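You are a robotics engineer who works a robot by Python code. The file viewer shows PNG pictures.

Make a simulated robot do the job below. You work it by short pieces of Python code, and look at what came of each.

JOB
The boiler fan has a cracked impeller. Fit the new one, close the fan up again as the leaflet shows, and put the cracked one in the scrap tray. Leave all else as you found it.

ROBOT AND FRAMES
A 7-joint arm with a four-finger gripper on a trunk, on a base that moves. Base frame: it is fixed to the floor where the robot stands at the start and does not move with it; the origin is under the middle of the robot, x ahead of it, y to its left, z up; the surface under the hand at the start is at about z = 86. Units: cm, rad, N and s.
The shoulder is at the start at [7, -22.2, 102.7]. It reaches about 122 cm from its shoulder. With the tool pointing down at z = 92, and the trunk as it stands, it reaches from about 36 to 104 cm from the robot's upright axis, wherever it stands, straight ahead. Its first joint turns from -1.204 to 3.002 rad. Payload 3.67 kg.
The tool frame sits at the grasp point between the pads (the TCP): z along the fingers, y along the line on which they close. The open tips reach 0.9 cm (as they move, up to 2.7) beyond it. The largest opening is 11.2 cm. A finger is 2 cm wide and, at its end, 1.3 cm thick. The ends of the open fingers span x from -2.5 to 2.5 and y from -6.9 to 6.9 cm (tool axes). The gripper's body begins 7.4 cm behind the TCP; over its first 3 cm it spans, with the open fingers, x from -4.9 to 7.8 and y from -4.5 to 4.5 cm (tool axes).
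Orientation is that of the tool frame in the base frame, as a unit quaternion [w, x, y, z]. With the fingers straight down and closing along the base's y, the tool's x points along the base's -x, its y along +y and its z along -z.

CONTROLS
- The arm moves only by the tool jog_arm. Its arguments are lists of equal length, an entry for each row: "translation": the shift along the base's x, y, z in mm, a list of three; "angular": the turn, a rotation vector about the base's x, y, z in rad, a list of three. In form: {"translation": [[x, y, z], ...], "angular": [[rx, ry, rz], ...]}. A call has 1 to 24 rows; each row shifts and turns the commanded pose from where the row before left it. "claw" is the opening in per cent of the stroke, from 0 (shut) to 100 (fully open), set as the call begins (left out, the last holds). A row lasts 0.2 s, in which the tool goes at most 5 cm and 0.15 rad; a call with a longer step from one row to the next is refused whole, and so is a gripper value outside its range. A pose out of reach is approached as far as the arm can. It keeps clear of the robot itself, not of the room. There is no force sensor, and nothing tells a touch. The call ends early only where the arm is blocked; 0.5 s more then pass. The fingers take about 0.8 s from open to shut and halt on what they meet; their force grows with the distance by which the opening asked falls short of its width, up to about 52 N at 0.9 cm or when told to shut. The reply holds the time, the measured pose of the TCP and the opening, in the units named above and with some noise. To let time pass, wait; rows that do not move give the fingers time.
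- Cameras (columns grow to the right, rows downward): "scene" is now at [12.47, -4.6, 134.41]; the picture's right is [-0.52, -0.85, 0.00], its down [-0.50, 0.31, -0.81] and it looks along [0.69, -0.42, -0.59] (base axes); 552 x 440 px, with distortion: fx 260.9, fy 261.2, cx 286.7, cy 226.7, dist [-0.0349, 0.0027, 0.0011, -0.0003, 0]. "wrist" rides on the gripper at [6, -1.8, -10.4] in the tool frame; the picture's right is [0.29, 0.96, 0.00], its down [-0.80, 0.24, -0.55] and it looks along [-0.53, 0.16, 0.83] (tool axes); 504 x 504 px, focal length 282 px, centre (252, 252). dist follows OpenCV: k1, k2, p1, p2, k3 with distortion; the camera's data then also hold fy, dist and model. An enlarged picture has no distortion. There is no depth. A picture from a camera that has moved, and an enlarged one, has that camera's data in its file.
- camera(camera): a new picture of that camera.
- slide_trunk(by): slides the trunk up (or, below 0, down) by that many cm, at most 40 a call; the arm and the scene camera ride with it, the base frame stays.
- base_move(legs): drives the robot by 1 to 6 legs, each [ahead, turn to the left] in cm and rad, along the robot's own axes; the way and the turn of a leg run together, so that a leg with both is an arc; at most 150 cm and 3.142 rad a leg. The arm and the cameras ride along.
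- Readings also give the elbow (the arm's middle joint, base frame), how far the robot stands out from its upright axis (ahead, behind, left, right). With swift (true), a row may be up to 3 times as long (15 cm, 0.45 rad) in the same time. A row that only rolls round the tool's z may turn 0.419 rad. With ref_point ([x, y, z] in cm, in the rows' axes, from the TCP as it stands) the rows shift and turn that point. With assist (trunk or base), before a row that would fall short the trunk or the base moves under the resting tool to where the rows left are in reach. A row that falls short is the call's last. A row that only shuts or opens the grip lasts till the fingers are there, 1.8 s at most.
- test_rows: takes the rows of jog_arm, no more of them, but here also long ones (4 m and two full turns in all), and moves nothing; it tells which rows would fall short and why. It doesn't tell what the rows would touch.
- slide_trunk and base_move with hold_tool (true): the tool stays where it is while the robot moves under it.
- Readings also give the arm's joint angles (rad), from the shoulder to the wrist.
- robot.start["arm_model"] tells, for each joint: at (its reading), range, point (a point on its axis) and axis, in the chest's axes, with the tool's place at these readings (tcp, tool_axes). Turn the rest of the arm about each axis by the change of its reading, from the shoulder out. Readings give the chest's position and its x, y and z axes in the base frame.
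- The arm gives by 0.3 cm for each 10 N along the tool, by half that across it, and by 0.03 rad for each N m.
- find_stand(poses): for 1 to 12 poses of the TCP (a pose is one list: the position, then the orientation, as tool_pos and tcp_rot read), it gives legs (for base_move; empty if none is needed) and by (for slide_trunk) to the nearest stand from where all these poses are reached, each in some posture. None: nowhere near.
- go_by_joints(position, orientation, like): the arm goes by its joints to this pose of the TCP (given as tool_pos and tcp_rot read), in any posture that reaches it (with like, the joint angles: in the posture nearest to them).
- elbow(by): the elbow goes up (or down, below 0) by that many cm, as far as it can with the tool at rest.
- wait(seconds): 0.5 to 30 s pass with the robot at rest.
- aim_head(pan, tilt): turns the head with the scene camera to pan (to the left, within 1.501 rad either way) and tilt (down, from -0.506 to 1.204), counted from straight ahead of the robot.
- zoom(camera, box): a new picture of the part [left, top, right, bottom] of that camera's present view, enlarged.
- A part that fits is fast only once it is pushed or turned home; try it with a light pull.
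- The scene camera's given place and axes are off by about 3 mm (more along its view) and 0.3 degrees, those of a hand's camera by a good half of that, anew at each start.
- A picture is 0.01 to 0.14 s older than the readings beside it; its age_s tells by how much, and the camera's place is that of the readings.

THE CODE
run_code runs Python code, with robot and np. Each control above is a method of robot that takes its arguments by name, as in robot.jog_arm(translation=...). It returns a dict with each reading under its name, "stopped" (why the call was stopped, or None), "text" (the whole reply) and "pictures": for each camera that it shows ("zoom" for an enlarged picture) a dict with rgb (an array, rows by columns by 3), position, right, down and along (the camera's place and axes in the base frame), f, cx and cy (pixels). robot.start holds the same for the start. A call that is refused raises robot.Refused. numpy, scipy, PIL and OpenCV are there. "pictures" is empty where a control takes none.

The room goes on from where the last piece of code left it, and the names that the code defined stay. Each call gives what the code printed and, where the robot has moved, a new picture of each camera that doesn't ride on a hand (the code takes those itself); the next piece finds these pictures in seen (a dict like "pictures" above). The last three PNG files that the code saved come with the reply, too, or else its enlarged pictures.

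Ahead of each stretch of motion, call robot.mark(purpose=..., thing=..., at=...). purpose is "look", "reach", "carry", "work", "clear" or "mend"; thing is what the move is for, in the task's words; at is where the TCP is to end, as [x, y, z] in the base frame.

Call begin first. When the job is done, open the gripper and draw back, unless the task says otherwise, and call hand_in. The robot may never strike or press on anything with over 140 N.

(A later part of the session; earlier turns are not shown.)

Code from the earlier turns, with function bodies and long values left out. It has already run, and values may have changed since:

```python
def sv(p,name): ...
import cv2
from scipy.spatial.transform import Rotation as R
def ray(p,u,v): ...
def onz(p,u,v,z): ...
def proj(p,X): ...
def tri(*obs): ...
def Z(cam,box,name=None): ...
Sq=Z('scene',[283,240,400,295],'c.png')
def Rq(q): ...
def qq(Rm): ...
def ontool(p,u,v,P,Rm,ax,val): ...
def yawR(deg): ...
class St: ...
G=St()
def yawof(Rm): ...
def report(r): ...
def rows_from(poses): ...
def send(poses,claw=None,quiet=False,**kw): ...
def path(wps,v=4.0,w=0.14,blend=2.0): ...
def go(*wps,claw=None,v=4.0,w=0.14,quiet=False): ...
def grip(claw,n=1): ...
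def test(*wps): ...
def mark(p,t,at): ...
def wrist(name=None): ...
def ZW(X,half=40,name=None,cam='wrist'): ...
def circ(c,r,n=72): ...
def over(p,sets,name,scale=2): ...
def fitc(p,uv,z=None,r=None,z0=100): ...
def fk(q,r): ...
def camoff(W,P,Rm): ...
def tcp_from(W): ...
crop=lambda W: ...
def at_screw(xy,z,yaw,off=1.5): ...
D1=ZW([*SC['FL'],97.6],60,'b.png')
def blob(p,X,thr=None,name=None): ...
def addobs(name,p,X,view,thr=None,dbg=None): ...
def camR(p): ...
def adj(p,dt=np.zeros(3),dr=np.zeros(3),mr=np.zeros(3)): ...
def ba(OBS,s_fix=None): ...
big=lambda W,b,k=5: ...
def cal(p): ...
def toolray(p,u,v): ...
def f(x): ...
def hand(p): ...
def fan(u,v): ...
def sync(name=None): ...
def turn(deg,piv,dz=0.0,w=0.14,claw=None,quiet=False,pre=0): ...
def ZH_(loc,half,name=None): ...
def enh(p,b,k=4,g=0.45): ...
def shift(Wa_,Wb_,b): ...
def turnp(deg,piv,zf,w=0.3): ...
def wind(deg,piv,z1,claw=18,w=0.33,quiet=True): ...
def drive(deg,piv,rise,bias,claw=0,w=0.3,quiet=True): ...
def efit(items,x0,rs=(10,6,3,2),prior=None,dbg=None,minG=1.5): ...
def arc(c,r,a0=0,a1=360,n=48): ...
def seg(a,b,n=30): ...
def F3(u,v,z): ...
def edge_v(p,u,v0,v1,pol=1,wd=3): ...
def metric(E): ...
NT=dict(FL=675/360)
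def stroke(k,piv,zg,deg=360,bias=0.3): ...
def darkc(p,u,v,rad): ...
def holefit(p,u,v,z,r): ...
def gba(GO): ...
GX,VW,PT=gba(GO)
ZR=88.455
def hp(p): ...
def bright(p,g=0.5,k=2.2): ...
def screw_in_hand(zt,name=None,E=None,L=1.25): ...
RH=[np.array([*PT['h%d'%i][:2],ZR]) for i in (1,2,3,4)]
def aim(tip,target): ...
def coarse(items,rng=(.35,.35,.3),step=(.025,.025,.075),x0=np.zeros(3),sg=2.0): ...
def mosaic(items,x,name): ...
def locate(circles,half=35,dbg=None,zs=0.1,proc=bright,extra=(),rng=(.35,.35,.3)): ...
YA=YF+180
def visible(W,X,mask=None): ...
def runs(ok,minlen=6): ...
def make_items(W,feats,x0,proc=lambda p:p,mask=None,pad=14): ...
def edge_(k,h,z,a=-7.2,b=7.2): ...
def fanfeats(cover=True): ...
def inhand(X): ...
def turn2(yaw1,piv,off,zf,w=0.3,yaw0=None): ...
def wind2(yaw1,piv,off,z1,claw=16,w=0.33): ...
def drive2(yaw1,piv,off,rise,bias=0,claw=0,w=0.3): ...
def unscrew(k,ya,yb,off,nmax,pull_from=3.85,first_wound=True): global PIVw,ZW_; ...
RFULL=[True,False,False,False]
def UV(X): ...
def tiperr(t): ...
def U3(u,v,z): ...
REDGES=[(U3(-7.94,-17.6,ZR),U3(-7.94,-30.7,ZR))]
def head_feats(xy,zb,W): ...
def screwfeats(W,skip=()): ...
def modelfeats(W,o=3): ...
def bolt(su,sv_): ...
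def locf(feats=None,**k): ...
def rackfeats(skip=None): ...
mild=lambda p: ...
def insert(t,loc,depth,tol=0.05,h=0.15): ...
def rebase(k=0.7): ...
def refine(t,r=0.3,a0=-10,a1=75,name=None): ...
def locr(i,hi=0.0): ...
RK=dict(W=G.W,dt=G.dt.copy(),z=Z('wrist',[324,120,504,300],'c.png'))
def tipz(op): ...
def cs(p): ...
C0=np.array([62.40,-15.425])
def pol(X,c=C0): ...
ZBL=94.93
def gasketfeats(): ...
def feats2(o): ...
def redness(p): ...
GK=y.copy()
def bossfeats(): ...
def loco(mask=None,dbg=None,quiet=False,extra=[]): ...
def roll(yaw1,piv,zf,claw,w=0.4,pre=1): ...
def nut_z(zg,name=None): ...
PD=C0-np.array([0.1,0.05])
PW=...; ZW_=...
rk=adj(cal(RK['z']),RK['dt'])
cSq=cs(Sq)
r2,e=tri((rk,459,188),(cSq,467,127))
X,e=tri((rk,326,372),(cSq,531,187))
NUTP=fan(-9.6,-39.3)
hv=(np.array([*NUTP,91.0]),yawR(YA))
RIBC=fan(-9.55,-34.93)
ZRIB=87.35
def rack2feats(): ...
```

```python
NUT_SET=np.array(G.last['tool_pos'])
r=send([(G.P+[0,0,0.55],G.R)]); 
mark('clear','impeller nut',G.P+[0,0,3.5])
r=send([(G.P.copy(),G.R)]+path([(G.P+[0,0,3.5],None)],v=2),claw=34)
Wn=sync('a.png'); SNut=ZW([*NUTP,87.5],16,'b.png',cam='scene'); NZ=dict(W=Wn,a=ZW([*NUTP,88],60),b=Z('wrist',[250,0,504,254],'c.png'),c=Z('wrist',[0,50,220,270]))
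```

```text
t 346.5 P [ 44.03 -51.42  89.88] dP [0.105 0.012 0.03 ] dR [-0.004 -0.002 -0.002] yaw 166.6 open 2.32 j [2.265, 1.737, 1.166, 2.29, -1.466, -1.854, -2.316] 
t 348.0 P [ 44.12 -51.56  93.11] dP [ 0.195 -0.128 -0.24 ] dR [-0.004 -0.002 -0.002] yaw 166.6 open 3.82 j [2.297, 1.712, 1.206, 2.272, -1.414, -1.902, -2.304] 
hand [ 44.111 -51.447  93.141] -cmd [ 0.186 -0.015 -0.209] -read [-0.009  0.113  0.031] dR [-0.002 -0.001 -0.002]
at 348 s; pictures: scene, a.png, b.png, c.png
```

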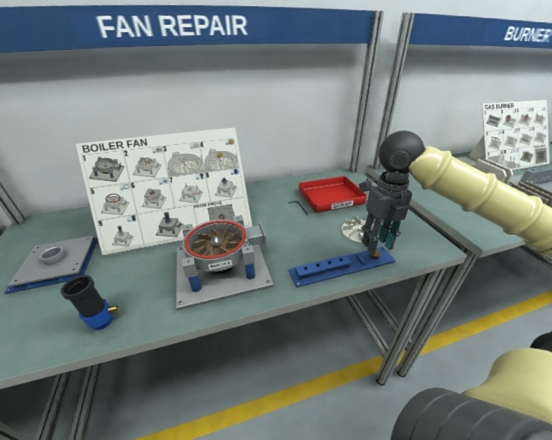

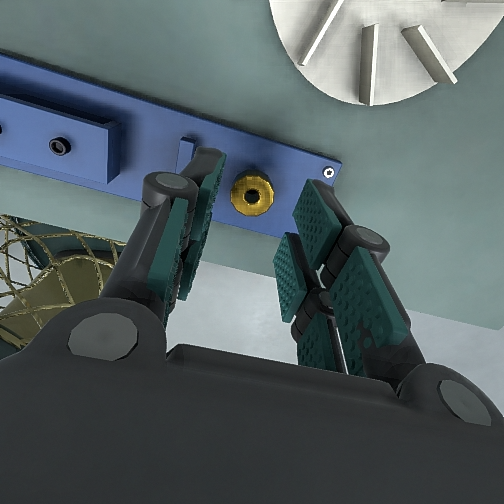

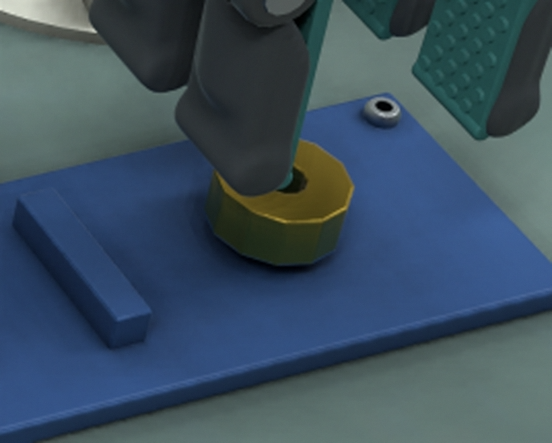

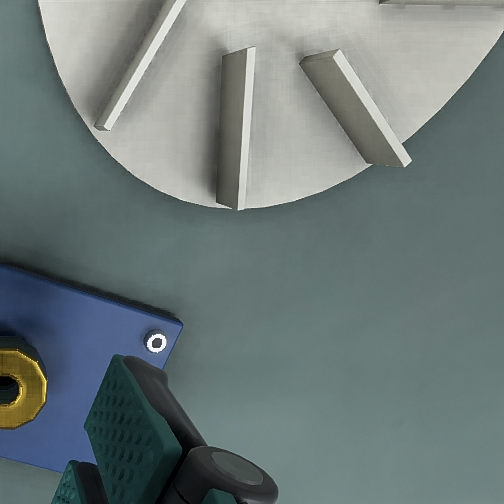

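```python
def blade_pts(th0=0,skip=None):
    P=[]
    for k in range(9):
        if k==skip: continue
        a=np.radians(th0+40*k); A=2.72*np.array([np.cos(a),np.sin(a)]); b=a+np.radians(17.3); B=5.66*np.array([np.cos(b),np.sin(b)])
        d=(B-A)/np.linalg.norm(B-A); n=np.array([-d[1],d[0]])
        for s_ in np.linspace(0,1,22):
            for w_ in (-.1,.1):
                for z in (94.93,94.5,94.0,93.5): P.append([*(A+(B-A)*s_+n*w_),z])
    return np.array(P)
WALL=np.vstack([arc([0,0,z],r,n=150) for r,z in [(6.1,95.6),(6.1,95),(6.1,94.4),(6.1,93.8),(6.35,95.85),(7,95.85),(7.5,95.85)]])
SHAFT=np.vstack([arc([0,0,z],.4,n=16) for z in (95.9,95.5,95,94.6)]); HUB=np.vstack([arc([0,0,z],1.1,n=30) for z in (94.35,93.9,93.5)])
def tiltR(yaw,phi): return yawR(yaw)*R.from_euler('y',-phi,degrees=True)   # the +x (camera side) pair goes down
print(tiltR(0,35).apply([1,0,0]),tiltR(0,35).apply([0,0,1]))
def clear(P,Rm,op,pts,tip=2.54):
    L=Rm.inv().apply(pts-P); dx=np.maximum(np.abs(np.abs(L[:,0])-1.5)-1,0); dy=np.maximum(np.abs(np.abs(L[:,1])-op/2-.65)-.65,0); dz=np.maximum(np.maximum(L[:,2]-tip,tip-4.7-L[:,2]),0)
    return np.sqrt(dx*dx+dy*dy+dz*dz).min()
BP=blade_pts()
for nm,rad,ztop,e_ in [('washer',1.27,94.65,0.25),('hub',1.1,94.35,0.5)]:
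  for phi in (20,25,30,35,40,45):
    for c in (0.25,0.5):
        res=[]
        for ya in np.arange(0,40,2):
            Rm=tiltR(ya,phi); P=np.array([0,0,ztop-e_])-Rm.apply([2.5-c,0,2.54])
            res.append((round(clear(P,Rm,2*rad+0.4,np.vstack([BP,WALL])),2),round(clear(P,Rm,2*rad,BP),2),ya))
        print(nm,phi,c,sorted(res)[-2:])
```

```text
[-0.819  0.    -0.574] [ 0.574  0.    -0.819]
washer 20 0.25 [(np.float64(0.0), np.float64(0.04), np.int64(4)), (np.float64(0.0), np.float64(0.06), np.int64(2))]
washer 20 0.5 [(np.float64(0.0), np.float64(0.04), np.int64(4)), (np.float64(0.0), np.float64(0.06), np.int64(2))]
washer 25 0.25 [(np.float64(0.0), np.float64(0.05), np.int64(20)), (np.float64(0.0), np.float64(0.06), np.int64(2))]
washer 25 0.5 [(np.float64(0.0), np.float64(0.04), np.int64(22)), (np.float64(0.0), np.float64(0.06), np.int64(2))]
washer 30 0.25 [(np.float64(0.0), np.float64(0.06), np.int64(22)), (np.float64(0.0), np.float64(0.08), np.int64(16))]
washer 30 0.5 [(np.float64(0.0), np.float64(0.06), np.int64(2)), (np.float64(0.0), np.float64(0.06), np.int64(22))]
washer 35 0.25 [(np.float64(0.0), np.float64(0.09), np.int64(30)), (np.float64(0.0), np.float64(0.1), np.int64(14))]
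washer 35 0.5 [(np.float64(0.0), np.float64(0.06), np.int64(2)), (np.float64(0.0), np.float64(0.06), np.int64(22))]
washer 40 0.25 [(np.float64(0.0), np.float64(0.1), np.int64(32)), (np.float64(0.0), np.float64(0.1), np.int64(34))]
washer 40 0.5 [(np.float64(0.0), np.float64(0.06), np.int64(2)), (np.float64(0.0), np.float64(0.06), np.int64(22))]
washer 45 0.25 [(np.float64(0.0), np.float64(0.09), np.int64(34)), (np.float64(0.0), np.float64(0.09), np.int64(36))]
washer 45 0.5 [(np.float64(0.0), np.float64(0.04), np.int64(24)), (np.float64(0.0), np.float64(0.06), np.int64(22))]
hub 20 0.25 [(np.float64(0.0), np.float64(0.0), np.int64(36)), (np.float64(0.0), np.float64(0.0), np.int64(38))]
hub 20 0.5 [(np.float64(0.0), np.float64(0.0), np.int64(36)), (np.float64(0.0), np.float64(0.0), np.int64(38))]
hub 25 0.25 [(np.float64(0.01), np.float64(0.09), np.int64(4)), (np.float64(0.03), np.float64(0.08), np.int64(2))]
hub 25 0.5 [(np.float64(0.0), np.float64(0.03), np.int64(16)), (np.float64(0.0), np.float64(0.03), np.int64(28))]
hub 30 0.25 [(np.float64(0.01), np.float64(0.21), np.int64(4)), (np.float64(0.03), np.float64(0.23), np.int64(2))]
hub 30 0.5 [(np.float64(0.02), np.float64(0.09), np.int64(2)), (np.float64(0.03), np.float64(0.1), np.int64(22))]
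hub 35 0.25 [(np.float64(0.01), np.float64(0.16), np.int64(0)), (np.float64(0.03), np.float64(0.16), np.int64(2))]
hub 35 0.5 [(np.float64(0.01), np.float64(0.15), np.int64(20)), (np.float64(0.03), np.float64(0.15), np.int64(22))]
hub 40 0.25 [(np.float64(0.0), np.float64(0.1), np.int64(32)), (np.float64(0.01), np.float64(0.02), np.int64(0))]
hub 40 0.5 [(np.float64(0.01), np.float64(0.16), np.int64(20)), (np.float64(0.03), np.float64(0.16), np.int64(22))]
hub 45 0.25 [(np.float64(0.01), np.float64(0.13), np.int64(20)), (np.float64(0.03), np.float64(0.14), np.int64(22))]
hub 45 0.5 [(np.float64(0.01), np.float64(0.14), np.int64(20)), (np.float64(0.03), np.float64(0.15), np.int64(22))]
at 348 s; pictures: none, as the robot has not moved
```

```python
h=hp(D1)
for uv in [(202,172),(186,165),(170,154),(150,148),(100,143),(82,149),(74,170),(68,195),(45,228),(20,255)]:
    o,d=ray(h,*uv); print(uv,[(o+d*(xx-o[0])/d[0])[1:]+[1.105,0] for xx in (2.5,2.35)])
SF=ZW(G.H+G.HR.apply([-2,0,1.5]),16,'a.png',cam='scene'); ZH_([2,-2.5,2],45,'b.png');
```

```text
(202, 172) [array([-0.013,  2.446]), array([0.016, 2.991])]
(186, 165) [array([-0.193,  2.525]), array([-0.171,  3.074])]
(170, 154) [array([-0.381,  2.756]), array([-0.367,  3.314])]
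(150, 148) [array([-0.604,  2.754]), array([-0.6  ,  3.312])]
(100, 143) [array([-1.12,  2.38]), array([-1.138,  2.922])]
(82, 149) [array([-1.268,  1.981]), array([-1.293,  2.506])]
(74, 170) [array([-1.264,  1.227]), array([-1.288,  1.721])]
(68, 195) [array([-1.23 ,  0.455]), array([-1.253,  0.915])]
(45, 228) [array([-1.307, -0.544]), array([-1.333, -0.126])]
(20, 255) [array([-1.405, -1.288]), array([-1.435, -0.902])]
at 348 s; pictures: a.png, b.png
```

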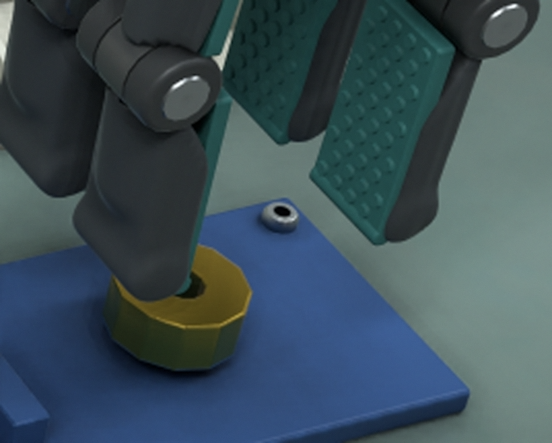

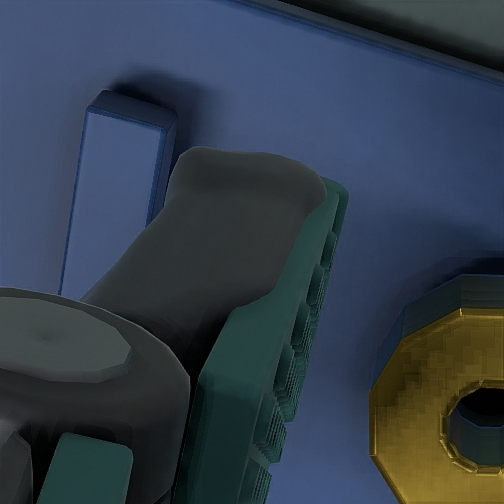

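```python
def clear2(P,Rm,op,pts,tip=2.56):
    L=Rm.inv().apply(pts-P); dx=np.maximum(np.abs(np.abs(L[:,0])-1.5)-1,0); y=np.abs(L[:,1])-op/2; z=L[:,2]
    dz=np.maximum(np.maximum(z-tip,tip-4.7-z),0); dy=np.maximum(np.abs(y-.64)-.64,0); d=np.hypot(dy,dz)
    m=(y>0.66)&(z>tip-.62); d[m]=np.maximum(np.hypot(y[m]-.66,z[m]-tip+.62)-.62,0)
    return float(np.hypot(dx,d).min())
for e_ in (0.2,0.28):
  for phi in (20,25,30,35,40,45):
    for c in (0.25,0.4):
        res=[]
        for ya in np.arange(0,40,2.):
            Rm=tiltR(ya,phi); P=np.array([0,0,94.65-e_])-Rm.apply([2.5-c,0,2.54])
            res.append((round(clear2(P,Rm,2.54,BP),2),round(float(clear(P,Rm,2.54,BP)),2),float(ya)))
        print('washer',e_,phi,c,sorted(res)[-2:])
# one blade: blade 0
A=np.array([2.72,0]);B=5.66*np.array([np.cos(np.radians(17.3)),np.sin(np.radians(17.3))]); dB=(B-A)/np.linalg.norm(B-A); aB=np.degrees(np.arctan2(dB[1],dB[0])); print(aB,np.linalg.norm(B-A))
OB=np.vstack([blade_pts(skip=0),WALL,SHAFT,HUB])
for nm,ya in [('outer low',aB+180),('inner low',aB)]:
  for phi in (25,30,35,40,45,50):
    for D in (1.0,1.3):
        res=[]
        for s_ in np.arange(0.4,3.2,0.1):
            Rm=tiltR(ya,phi); P=np.array([*(A+dB*s_),94.93-D])-Rm.apply([2.5,0,2.54])
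            res.append((round(min(clear2(P,Rm,op,OB) for op in (0.2,0.9)),2),round(float(s_),1)))
        print(nm,phi,D,sorted(res)[-2:])
```

```text
washer 0.2 20 0.25 [(0.14, 0.04, 4.0), (0.14, 0.06, 2.0)]
washer 0.2 20 0.4 [(0.14, 0.04, 4.0), (0.14, 0.06, 2.0)]
washer 0.2 25 0.25 [(0.16, 0.04, 4.0), (0.17, 0.06, 2.0)]
washer 0.2 25 0.4 [(0.16, 0.04, 4.0), (0.17, 0.06, 2.0)]
washer 0.2 30 0.25 [(0.18, 0.04, 4.0), (0.19, 0.06, 2.0)]
washer 0.2 30 0.4 [(0.18, 0.04, 4.0), (0.19, 0.06, 2.0)]
washer 0.2 35 0.25 [(0.21, 0.04, 4.0), (0.22, 0.06, 2.0)]
washer 0.2 35 0.4 [(0.21, 0.04, 4.0), (0.22, 0.06, 2.0)]
washer 0.2 40 0.25 [(0.24, 0.04, 0.0), (0.25, 0.06, 2.0)]
washer 0.2 40 0.4 [(0.23, 0.06, 2.0), (0.24, 0.04, 0.0)]
washer 0.2 45 0.25 [(0.27, 0.06, 0.0), (0.28, 0.06, 2.0)]
washer 0.2 45 0.4 [(0.13, 0.06, 2.0), (0.15, 0.06, 0.0)]
washer 0.28 20 0.25 [(0.11, 0.04, 4.0), (0.11, 0.06, 2.0)]
washer 0.28 20 0.4 [(0.11, 0.04, 4.0), (0.11, 0.06, 2.0)]
washer 0.28 25 0.25 [(0.13, 0.04, 4.0), (0.13, 0.06, 2.0)]
washer 0.28 25 0.4 [(0.13, 0.04, 4.0), (0.13, 0.06, 2.0)]
washer 0.28 30 0.25 [(0.15, 0.04, 4.0), (0.16, 0.06, 2.0)]
washer 0.28 30 0.4 [(0.15, 0.04, 4.0), (0.16, 0.06, 2.0)]
washer 0.28 35 0.25 [(0.18, 0.04, 0.0), (0.19, 0.06, 2.0)]
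washer 0.28 35 0.4 [(0.18, 0.04, 0.0), (0.19, 0.06, 2.0)]
washer 0.28 40 0.25 [(0.2, 0.04, 4.0), (0.22, 0.06, 2.0)]
washer 0.28 40 0.4 [(0.18, 0.06, 2.0), (0.2, 0.04, 0.0)]
washer 0.28 45 0.25 [(0.22, 0.06, 2.0), (0.23, 0.04, 0.0)]
washer 0.28 45 0.4 [(0.08, 0.06, 22.0), (0.09, 0.04, 0.0)]
32.092424818299286 3.1680487810305364
outer low 25 1.0 [(0.0, 3.0), (0.0, 3.1)]
outer low 25 1.3 [(0.0, 3.0), (0.0, 3.1)]
outer low 30 1.0 [(0.11, 1.7), (0.11, 1.8)]
outer low 30 1.3 [(0.0, 3.0), (0.0, 3.1)]
outer low 35 1.0 [(0.1, 1.6), (0.12, 1.5)]
outer low 35 1.3 [(0.02, 1.4), (0.03, 1.5)]
outer low 40 1.0 [(0.09, 1.2), (0.12, 1.3)]
outer low 40 1.3 [(0.02, 1.2), (0.03, 1.3)]
outer low 45 1.0 [(0.07, 1.2), (0.09, 1.1)]
outer low 45 1.3 [(0.01, 0.8), (0.01, 0.9)]
outer low 50 1.0 [(0.03, 0.7), (0.05, 0.8)]
outer low 50 1.3 [(0.01, 0.4), (0.01, 0.5)]
inner low 25 1.0 [(0.0, 3.0), (0.0, 3.1)]
inner low 25 1.3 [(0.0, 3.0), (0.0, 3.1)]
inner low 30 1.0 [(0.0, 3.0), (0.0, 3.1)]
inner low 30 1.3 [(0.0, 3.0), (0.0, 3.1)]
inner low 35 1.0 [(0.01, 0.5), (0.01, 0.6)]
inner low 35 1.3 [(0.0, 3.0), (0.0, 3.1)]
inner low 40 1.0 [(0.01, 1.6), (0.02, 1.4)]
inner low 40 1.3 [(0.01, 0.6), (0.01, 0.7)]
inner low 45 1.0 [(0.1, 1.6), (0.1, 1.7)]
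inner low 45 1.3 [(0.01, 1.1), (0.01, 1.2)]
inner low 50 1.0 [(0.04, 1.7), (0.05, 1.8)]
inner low 50 1.3 [(0.01, 1.8), (0.01, 1.9)]
at 348 s; pictures: none, as the robot has not moved
```

```python
for e_ in (0.35,0.45,0.55):
  for phi in (30,35,40,45):
    for c in (0.2,0.35):
        res=[]
        for ya in np.arange(0,40,2.):
            Rm=tiltR(ya,phi); P=np.array([0,0,94.35-e_])-Rm.apply([2.5-c,0,2.54])
            res.append((round(clear2(P,Rm,2.2,BP),2),round(float(clear(P,Rm,2.2,BP)),2),float(ya)))
        print('hub',e_,phi,c,sorted(res)[-2:])
# vertical, four fingers, plan view
B2=BP[BP[:,2]>94.9][:,:2]; Wl2=arc([0,0,0],6.1,n=200)[:,:2]; best=[]
hs=np.arange(1.3,5.2,0.1)
for ya in np.arange(0,40,1.):
    Rz=R.from_euler('z',ya,degrees=True).as_matrix()[:2,:2]; Q=B2@Rz; Qw=Wl2@Rz
    for ox in np.arange(-2.5,2.51,0.1):
        out=[]
        for sgn in (1,-1):
            dx=np.maximum(np.abs(np.abs(Q[:,0]-ox)-1.5)-1,0); dy=np.maximum(np.abs(sgn*Q[None,:,1]-hs[:,None]-.65)-.65,0); cb=np.hypot(dx[None],dy).min(1)
            cw=6.1-np.hypot(abs(ox)+2.5,hs+1.3); c=np.minimum(cb,cw); out.append((c.max(),hs[c.argmax()]))
        best.append((round(float(min(out[0][0],out[1][0])),2),float(ya),round(float(ox),1),round(float(out[0][1]),1),round(float(out[1][1]),1)))
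print(sorted(best)[-6:])
```

```text
hub 0.35 30 0.2 [(0.23, 0.21, 4.0), (0.25, 0.23, 2.0)]
hub 0.35 30 0.35 [(0.23, 0.21, 4.0), (0.25, 0.23, 2.0)]
hub 0.35 35 0.2 [(0.25, 0.21, 0.0), (0.25, 0.23, 2.0)]
hub 0.35 35 0.35 [(0.2, 0.0, 24.0), (0.2, 0.0, 26.0)]
hub 0.35 40 0.2 [(0.23, 0.1, 20.0), (0.25, 0.12, 22.0)]
hub 0.35 40 0.35 [(0.23, 0.1, 20.0), (0.25, 0.12, 22.0)]
hub 0.35 45 0.2 [(0.23, 0.21, 20.0), (0.25, 0.23, 22.0)]
hub 0.35 45 0.35 [(0.23, 0.21, 20.0), (0.25, 0.23, 22.0)]
hub 0.45 30 0.2 [(0.23, 0.21, 4.0), (0.25, 0.23, 2.0)]
hub 0.45 30 0.35 [(0.23, 0.21, 0.0), (0.23, 0.22, 2.0)]
hub 0.45 35 0.2 [(0.23, 0.21, 0.0), (0.24, 0.23, 2.0)]
hub 0.45 35 0.35 [(0.16, 0.07, 14.0), (0.16, 0.08, 30.0)]
hub 0.45 40 0.2 [(0.23, 0.02, 20.0), (0.25, 0.06, 22.0)]
hub 0.45 40 0.35 [(0.23, 0.02, 20.0), (0.25, 0.07, 22.0)]
hub 0.45 45 0.2 [(0.23, 0.16, 20.0), (0.25, 0.16, 22.0)]
hub 0.45 45 0.35 [(0.23, 0.16, 20.0), (0.25, 0.16, 22.0)]
hub 0.55 30 0.2 [(0.23, 0.21, 4.0), (0.25, 0.23, 2.0)]
hub 0.55 30 0.35 [(0.18, 0.17, 2.0), (0.18, 0.18, 0.0)]
hub 0.55 35 0.2 [(0.18, 0.18, 0.0), (0.19, 0.18, 2.0)]
hub 0.55 35 0.35 [(0.13, 0.1, 12.0), (0.14, 0.08, 30.0)]
hub 0.55 40 0.2 [(0.18, 0.04, 28.0), (0.19, 0.0, 22.0)]
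hub 0.55 40 0.35 [(0.19, 0.04, 20.0), (0.21, 0.09, 22.0)]
hub 0.55 45 0.2 [(0.23, 0.09, 20.0), (0.25, 0.11, 22.0)]
hub 0.55 45 0.35 [(0.23, 0.1, 20.0), (0.25, 0.11, 22.0)]
[(0.04, 13.0, 0.6, 3.8, 3.4), (0.04, 15.0, 0.6, 3.9, 3.7), (0.04, 33.0, -0.6, 3.4, 3.8), (0.04, 35.0, -0.6, 3.7, 3.9), (0.05, 14.0, 0.6, 3.9, 3.5), (0.05, 34.0, -0.6, 3.5, 3.9)]
at 348 s; pictures: none, as the robot has not moved
```

```python
def tpose(X,yaw,phi,c=0.35):
    Rm=tiltR(yaw,phi); return np.array(X,float)-Rm.apply([2.5-c,0,2.54]),Rm
for ya in (57.9,):
  for yr in (-13.4,10):
    print(ya,yr)
    test((G.P+[0,0,8],G.R),tpose([55,-30,100],110,15),tpose([*C0,98],ya,35),tpose([*C0,94.4],ya,35),tpose([*C0,100],ya,35),tpose([*RIBC,96],yr,35),tpose([*RIBC,87.4],yr,35))
print(G.last['text'])
```

```text
57.9 -13.4
would fall short: row 6, 7 (row 6: joint 4 at its end (1 is at the shoulder); short by 6.0 cm and 0.209 rad; the last pose is in reach with the trunk moved by -20.0 cm; with assist the robot looks for a place from which the rows are in reach)
57.9 10
every row is in reach
t: 348.0
tool_pos: [44.12, -51.56, 93.11]
tcp_rot: [0.002, 0.993, -0.117, 0.001]
opening: 3.82
joint angles: [2.297, 1.712, 1.206, 2.272, -1.414, -1.902, -2.304]
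elbow: [4.84, -74.31, 99.37]
joints allow a turn about the tool's z of: [5.236, -0.698]
trunk travel left (down, up): [-47.5, 36.5]
robot x, y, heading: [0.08, -0.1, -0.004]
stands out: [53.1, 28.0, 30.0, 82.5]
chest position: [0.04, 0.04, 102.66]
chest axes: [[1.0, -0.0001, -0.0001], [0.0001, 1.0, 0.0008], [0.0001, -0.0008, 1.0]]
head pan, tilt: [-0.552, 0.63]
at 348 s; pictures: scene
```

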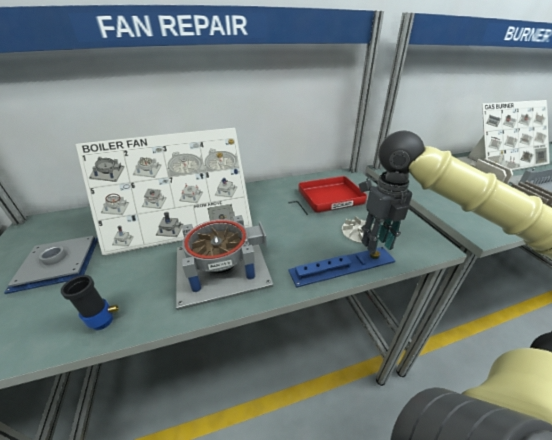

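```python
YW=57.9; PHW=35
hv=tpose([*C0,96.9],YW,PHW)
mark('reach','washer',hv[0])
G.P=G.H.copy()
r=go((G.P+[1,1.5,6],None),tpose([53,-32,101],112,14),tpose([*C0,100],YW+6,PHW-2),hv,claw=26)
W10=sync('a.png'); ZW([*C0,94.6],60,'b.png'); ZW([*C0,96],40,'c.png',cam='scene');
```

```text
t 352.6 P [ 62.85 -15.22 100.08] dP [ 0.288 -0.053 -0.134] dR [-0.002  0.002 -0.001] yaw 57.8 open 2.93 j [2.251, 1.07, 1.136, 2.21, -1.253, -0.923, 0.065] 
hand [ 62.804 -15.155 100.003] -cmd [ 0.242  0.012 -0.211] -read [-0.046  0.065 -0.077] dR [-0.002  0.002 -0.001]
at 353 s; pictures: scene, a.png, b.png, c.png
```

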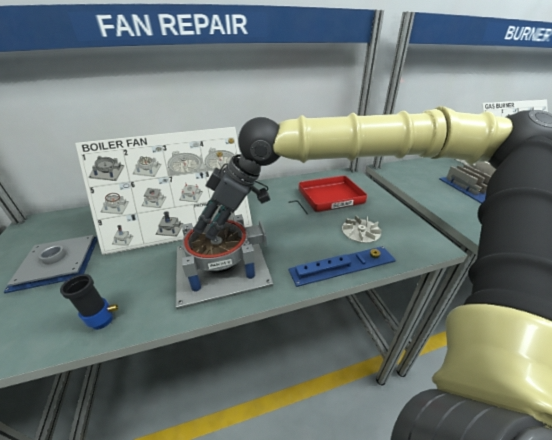

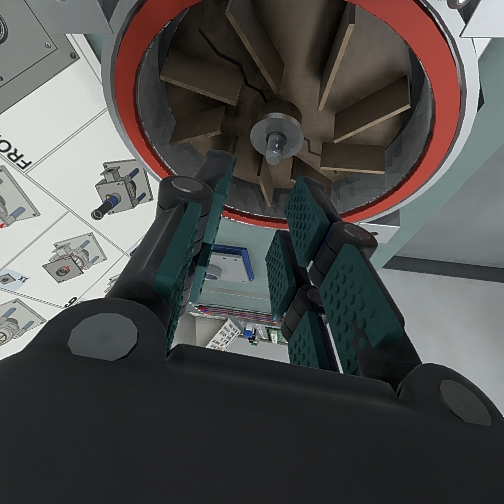

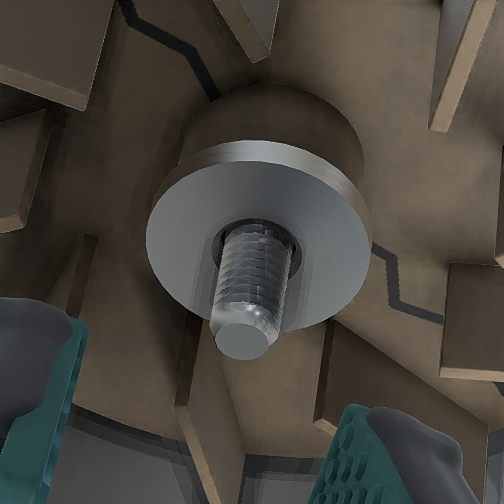

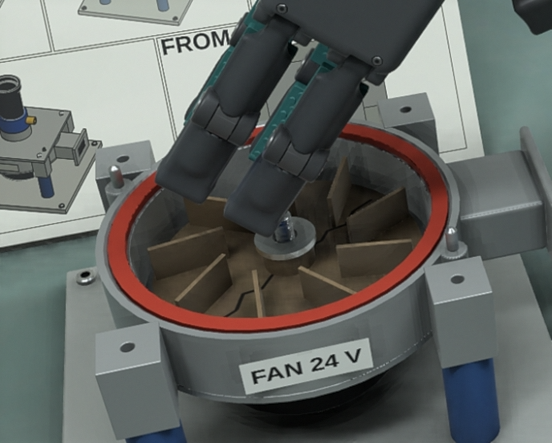

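```python
MASK5=np.zeros((504,504),np.uint8)
for poly in [[(203,146),(240,146),(236,190),(195,320),(170,350),(100,310),(152,175)],[(290,172),(322,175),(342,218),(382,226),(425,380),(280,380),(262,270),(272,222)],[(0,358),(30,343),(60,306),(110,295),(160,313),(178,342),(395,378),(420,360),(470,370),(504,410),(504,504),(0,504)]]:
    cv2.fillPoly(MASK5,[np.array(poly)],1)
loco(mask=MASK5,dbg='a.png')
p=adj(cal(ZW([*C0,94.6],60)),G.dt); p2=adj(cal(ZW([*C0,94.6],130)),G.dt)
aC=YW+180
fn=lambda x:[(arc([x[0],x[1],x[2]],x[3],n=72),0),(arc([x[0],x[1],x[4]],x[3],aC-60,aC+60,30),0),(arc([*C0,x[5]],x[6],n=36),0),(arc([*C0,x[7]],x[8],aC-50,aC+70,30),0)]
x0=np.array([*C0,94.65,1.27,94.35,95.92,0.28,93.3,1.1]); over(p,[X for X,_ in fn(x0)],'b.png')
def blades(th,c=C0,z=ZBL):
    out=[]
    for k in range(9):
        a=np.radians(th+40*k); b=a+np.radians(17.3); out.append(seg([c[0]+2.72*np.cos(a),c[1]+2.72*np.sin(a),z],[c[0]+5.66*np.cos(b),c[1]+5.66*np.sin(b),z],12))
    return out
over(p2,[np.vstack(blades(16.4)),np.vstack(blades(16.4,z=93.3))],'c.png')
```

```text
loco dt [ 0.027  0.03  -0.019] err 0.2 56 hand [ 62.831 -15.125  99.984] -cmd [ 0.269  0.042 -0.23 ] dR [-0.002  0.002 -0.001]
at 353 s; pictures: a.png, b.png, c.png
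```

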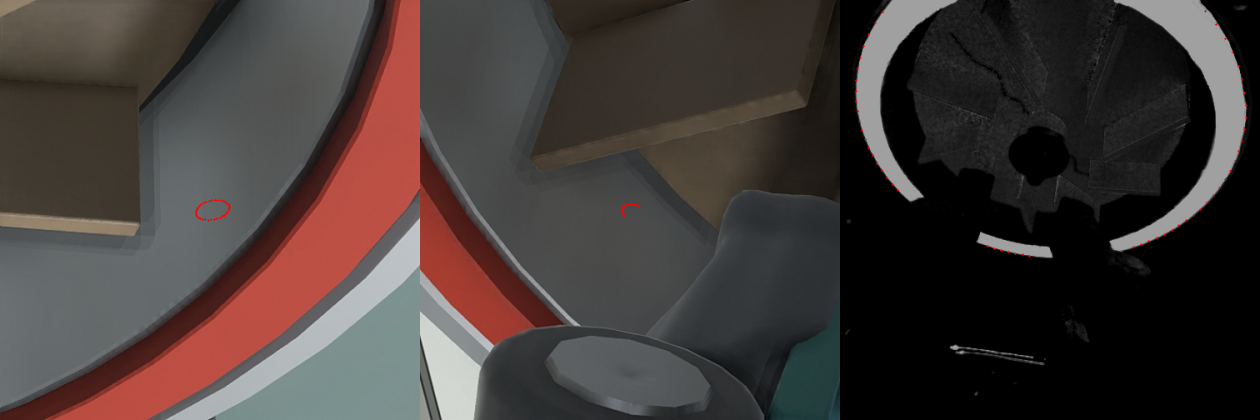

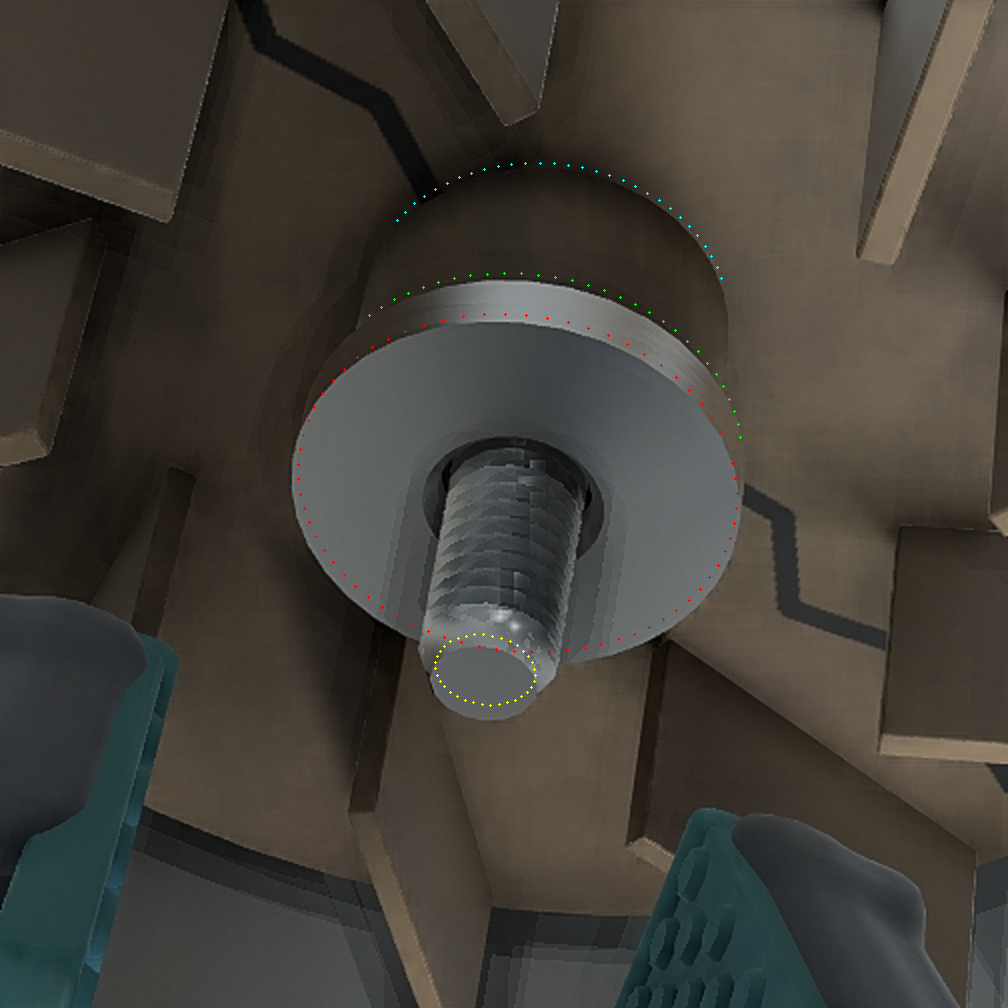

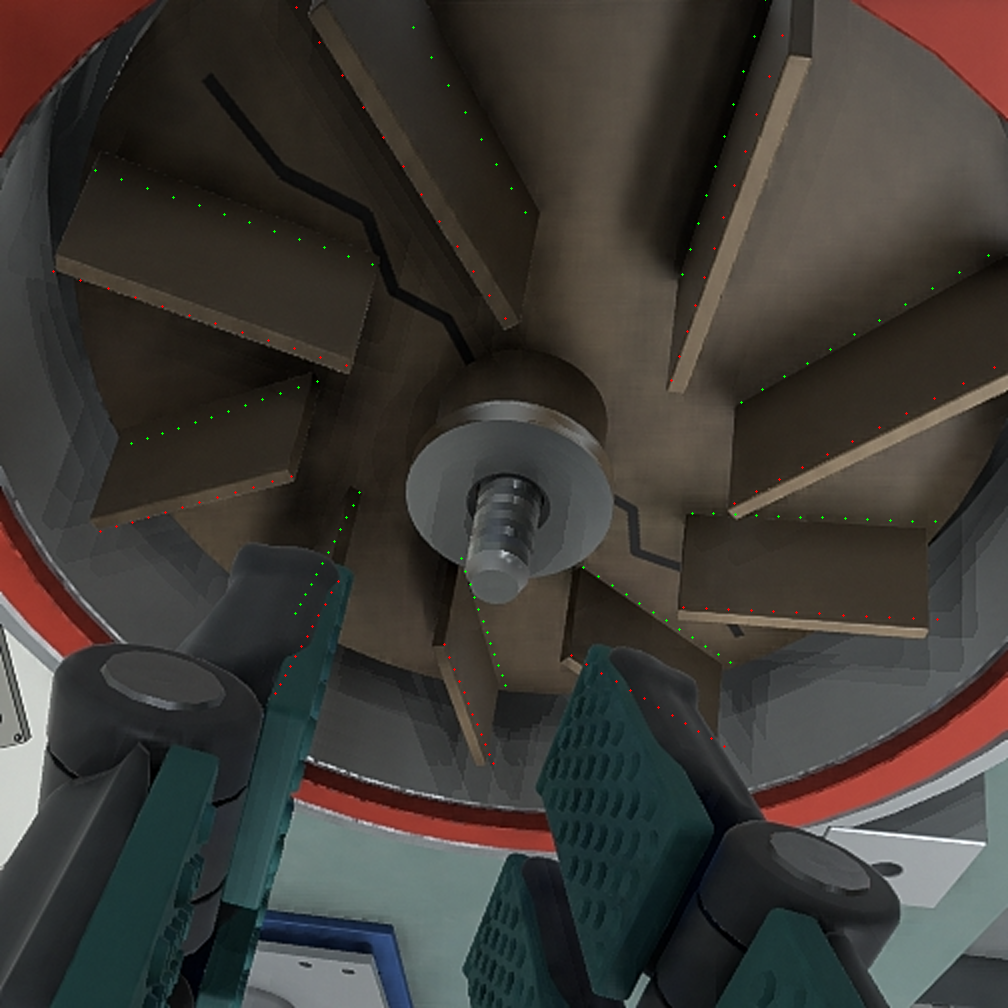

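```python
x,e,n=efit([(p,fn)],[*C0,94.7,1.3,94.4,96.0,0.29,93.33,1.1],rs=(8,4,2),prior=lambda x:(x[:2]-C0)/.01); print(x,e,n)
ZWA,RWA,ZSH,RSH=x[2],x[3],x[5],x[6]
def loct(extra=[],dbg=None,mask=None,quiet=False):
    mask=MASK5 if mask is None else mask
    W=wrist(); Wc=cal(W); z3=np.zeros(3)
    items=make_items(Wc,extra,z3,mask=mask)+make_items(Wc,[lambda x:arc(np.array([*GK[:2],95.8])-x,GK[2],n=140)],z3,proc=redness,mask=mask)
    x=coarse(items); x,e,n=efit(items,x,rs=(5,3,2),prior=lambda x:x/.15,minG=0.8)
    if dbg: mosaic(items,x,dbg)
    P,Rt=hand(W); G.H=P+x; G.HR=Rt; G.dt=x; G.W=W
    if not quiet: print('loct dt',x,'err',round(e,2),n,'hand',G.H,'-cmd',G.H-G.P,'dR',(Rt*G.R.inv()).as_rotvec())
shaftf=lambda x:arc(np.array([*C0,ZSH])-x,RSH,n=30); washf=lambda x:arc(np.array([*C0,ZWA])-x,RWA,n=60)
loct([shaftf,washf]); rebase()
YW=58.6; CP=np.array([2.15,0,2.54])
def cerr(X,yaw):
    d=G.H+G.HR.apply(CP)-np.array(X); return R.from_euler('z',-yaw,degrees=True).apply(d)   # ahead, left, up
mark('reach','washer',tpose([*C0,ZWA-0.25],YW,PHW)[0])
r=go(tpose([*C0,95.4],YW,PHW),v=1)
loct([shaftf,washf],dbg='a.png'); print(cerr([*C0,ZWA-.25],YW)); ZW([*C0,94.9],80,'b.png');
```

```text
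[ 62.403 -15.426  94.733   1.295  94.433  96.016   0.295  93.312   1.08 ] 0.2263716747120117 149
loct dt [ 0.027  0.026 -0.017] err 0.25 163 hand [ 62.831 -15.129  99.986] -cmd [ 0.27   0.038 -0.228] dR [-0.002  0.002 -0.001]
t 353.4 P [ 62.41 -15.33  98.81] dP [-0.149 -0.165  0.096] dR [-0.003 -0.    -0.005] yaw 58.4 open 2.93 j [2.244, 1.077, 1.122, 2.224, -1.269, -0.908, 0.059] 
loct dt [ 0.039  0.251 -0.052] err 0.23 154 hand [ 62.464 -15.151  98.793] -cmd [-0.095  0.014  0.079] dR [-0.001  0.001 -0.005]
[-0.043  0.089  0.997]
at 353 s; pictures: scene, a.png, b.png
```

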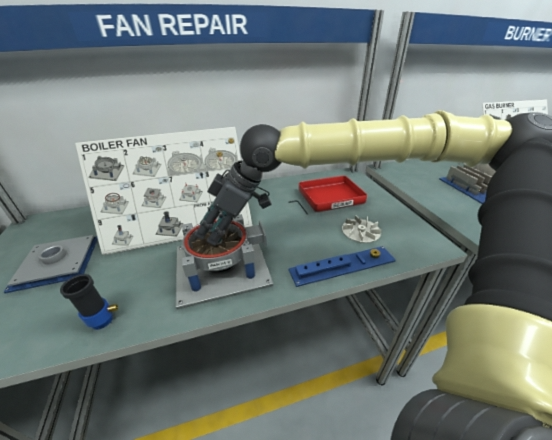

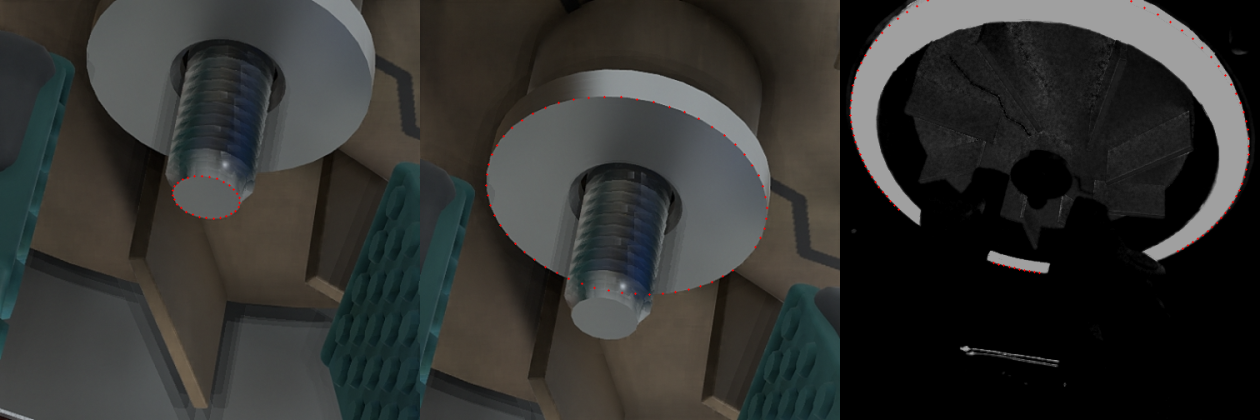

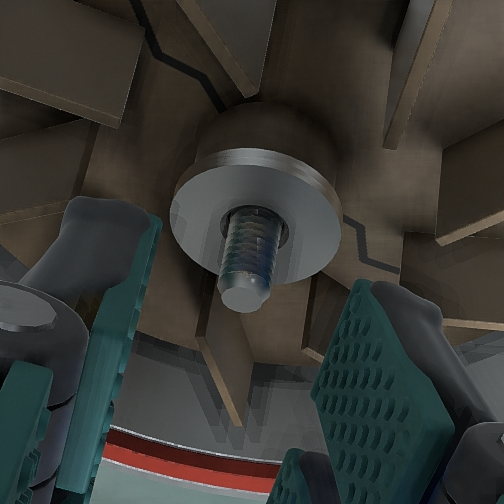

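```python
T=np.array([*C0,ZWA-.25]); p2=aim(CP,T); p1=p2+[0,0,0.7]
r=send([(p1,G.R),((p1+p2)/2,G.R),(p2,G.R)])
loct([shaftf,washf]); print(cerr(T,YW)); ZW([*C0,94.7],70,'a.png'); ZW([*C0,95],16,'b.png',cam='scene');
```

```text
t 354.4 P [ 62.46 -15.3   97.83] dP [-0.197 -0.125  0.113] dR [-0.003 -0.    -0.005] yaw 58.4 open 2.93 j [2.213, 1.082, 1.136, 2.227, -1.293, -0.906, 0.066] 
loct dt [-0.066 -0.058 -0.015] err 0.3 119 hand [ 62.542 -15.288  97.817] -cmd [-0.115 -0.113  0.101] dR [-0.003  0.001 -0.005]
[-0.122 -0.05   0.022]
at 355 s; pictures: scene, a.png, b.png
```

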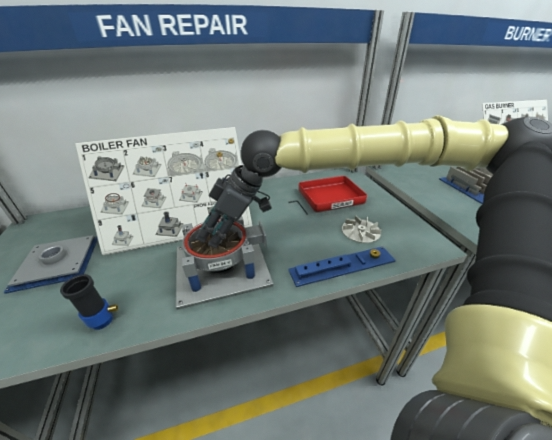

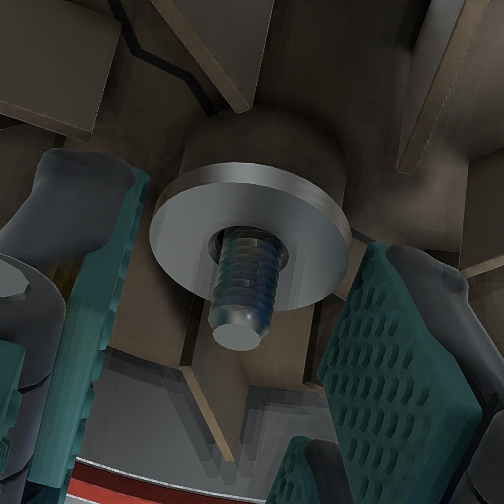

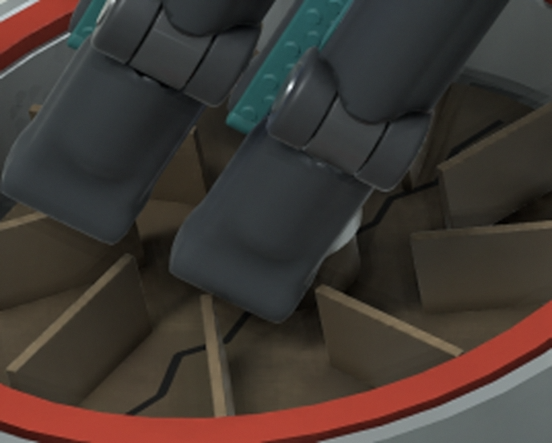

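```python
mark('carry','washer',[*RIBC,90.5])
d=R.from_euler('z',YW,degrees=True).apply([0.07,0.03,-0.08])
r=send([(G.P+d,G.R)],quiet=True); r=grip(17,2)
loct([shaftf,washf]); print(cerr(T,YW)); WA1=ZH_([2.15,0,2.3],70,'a.png'); WAH=inhand([*C0,ZWA]); print(WAH)
r=send([(G.P+[0,0,z],G.R) for z in (0.25,0.6,1.1,1.7,2.3)])
loct([shaftf]); WA2=ZH_([2.15,0,2.3],70,'b.png')
```

```text
t 355.8 P [ 62.53 -15.36  97.78] dP [-0.138 -0.26   0.143] dR [-0.004  0.004 -0.002] yaw 58.4 open 2.4 j [2.213, 1.08, 1.134, 2.227, -1.295, -0.904, 0.068] 
loct dt [-0.063  0.081  0.006] err 0.28 109 hand [ 62.547 -15.182  97.758] -cmd [-0.121 -0.082  0.121] dR [-0.002  0.002 -0.004]
[-0.03   0.006 -0.038]
[ 1.961 -0.005  2.321]
t 357.2 P [ 62.41 -15.19 100.24] dP [-0.258 -0.09   0.303] dR [-0.002  0.    -0.003] yaw 58.5 open 2.4 j [2.243, 1.075, 1.15, 2.213, -1.253, -0.929, 0.058] 
loct dt [0.061 0.216 0.017] err 0.25 83 hand [ 62.565 -15.06  100.083] -cmd [-0.103  0.04   0.146] dR [-0.004  0.001 -0.004]
at 357 s; pictures: scene, a.png, b.png
```

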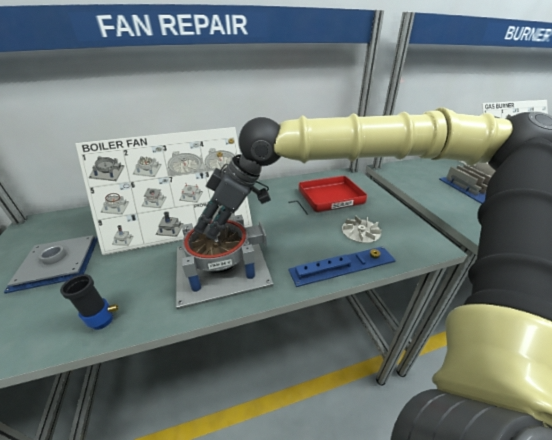

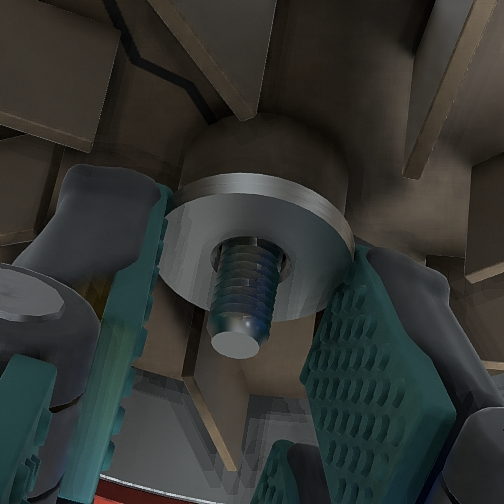

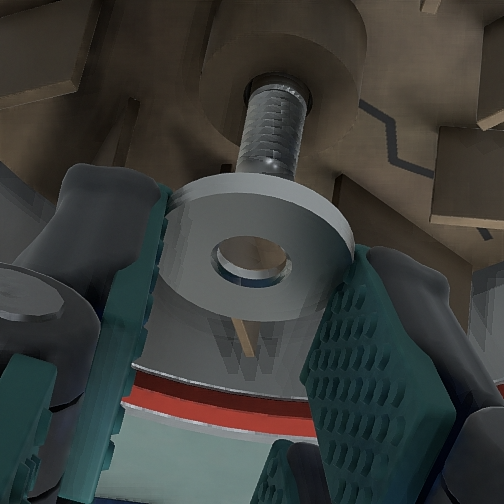

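```python
WB=np.array([2.133,0,2.567]); YR=24
def hpose(loc,X,yaw,phi):
    Rm=tiltR(yaw,phi); return np.array(X,float)-Rm.apply(loc),Rm
rebase()
hv=hpose(WB,[*RIBC,ZRIB+1.3],YR,PHW)
wps=[(G.P+[0,0,2.6],G.R),hpose(WB,[52,-35,99],40,PHW),hpose(WB,[*RIBC,92.5],YR,PHW),hv]
test(*wps,hpose(WB,[*RIBC,ZRIB],YR,PHW))
r=go(*wps); print(r['elbow'])
sync('a.png'); RB=ZW([*RIBC,ZRIB+.5],75,'b.png'); SR=ZW([*RIBC,ZRIB+.5],22,'c.png',cam='scene')
```

```text
every row is in reach
t 361.0 P [ 45.11 -47.21  91.84] dP [-0.128 -0.129 -0.136] dR [0.004 0.003 0.003] yaw 24.0 open 2.4 j [2.375, 2.007, 1.178, 2.45, -1.555, -1.429, 0.096] 
[-5.17, -70.57, 88.2]
hand [ 45.254 -47.235  91.788] -cmd [ 0.016 -0.154 -0.188] -read [ 0.144 -0.025 -0.052] dR [0.003 0.002 0.   ]
at 361 s; pictures: scene, a.png, b.png, c.png
```

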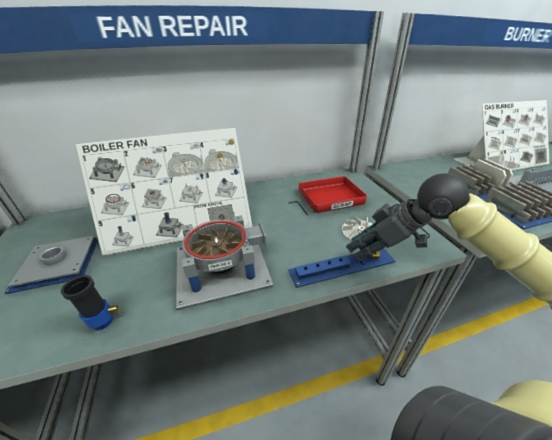

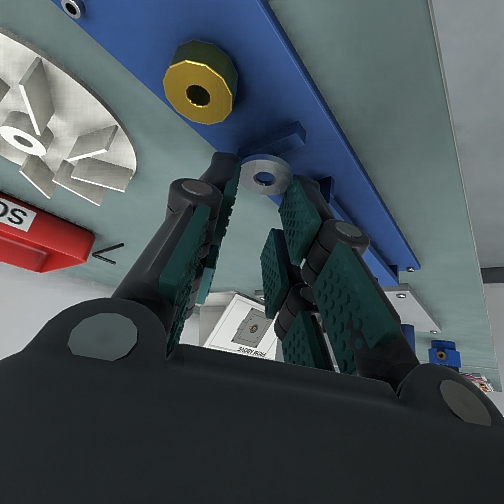

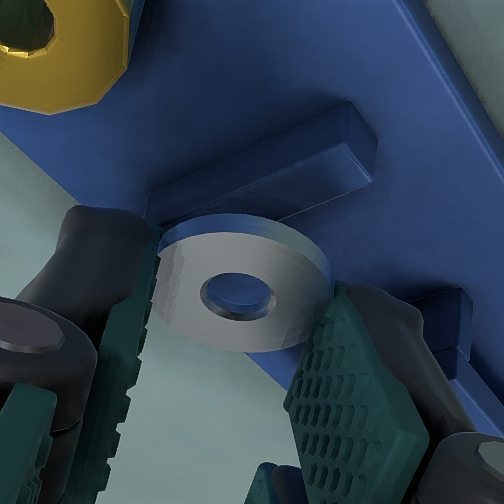

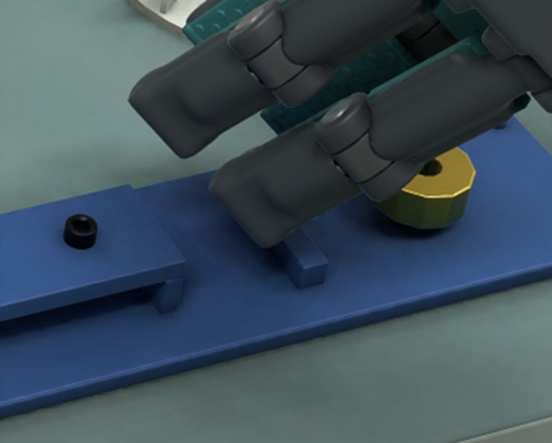

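```python
cRB=cal(RB); cSR=cs(SR)
for a,b in [((374,181),(327,264)),((347,146),(301,269)),((349,101),(297,288)),((377,140),(324,283))]:
    X,e=tri((cRB,*a),(cSR,*b)); print(UV(X),e)
def ribm(z0=86.7,z1=ZRIB): return [seg(U3(-11.35,v,z1),U3(-7.75,v,z1),20) for v in (-34.52,-35.35)]+[seg(U3(-11.35,-34.52,z),U3(-11.35,-35.35,z),8) for z in (z0,z1)]
Hh=hand(G.W if False else wrist()); wb=Hh[0]+Hh[1].apply(WB); print('washer',UV(wb))
over(cRB,[np.vstack(ribm())],'a.png'); over(cSR,[np.vstack(ribm()),np.array([Hh[0]+Hh[1].apply([2.5,y,2.54]) for y in (1.2,1.5,1.8,2.1)])],'b.png')
```

```text
[-11.499 -34.988  87.512] [0.079, 0.079]
[-10.832 -34.876  86.599] [0.036, 0.036]
[-10.796 -34.944  85.83 ] [0.059, 0.059]
[-11.502 -35.029  86.836] [0.086, 0.086]
washer [ -9.507 -35.07   88.462]
at 361 s; pictures: a.png, b.png
```

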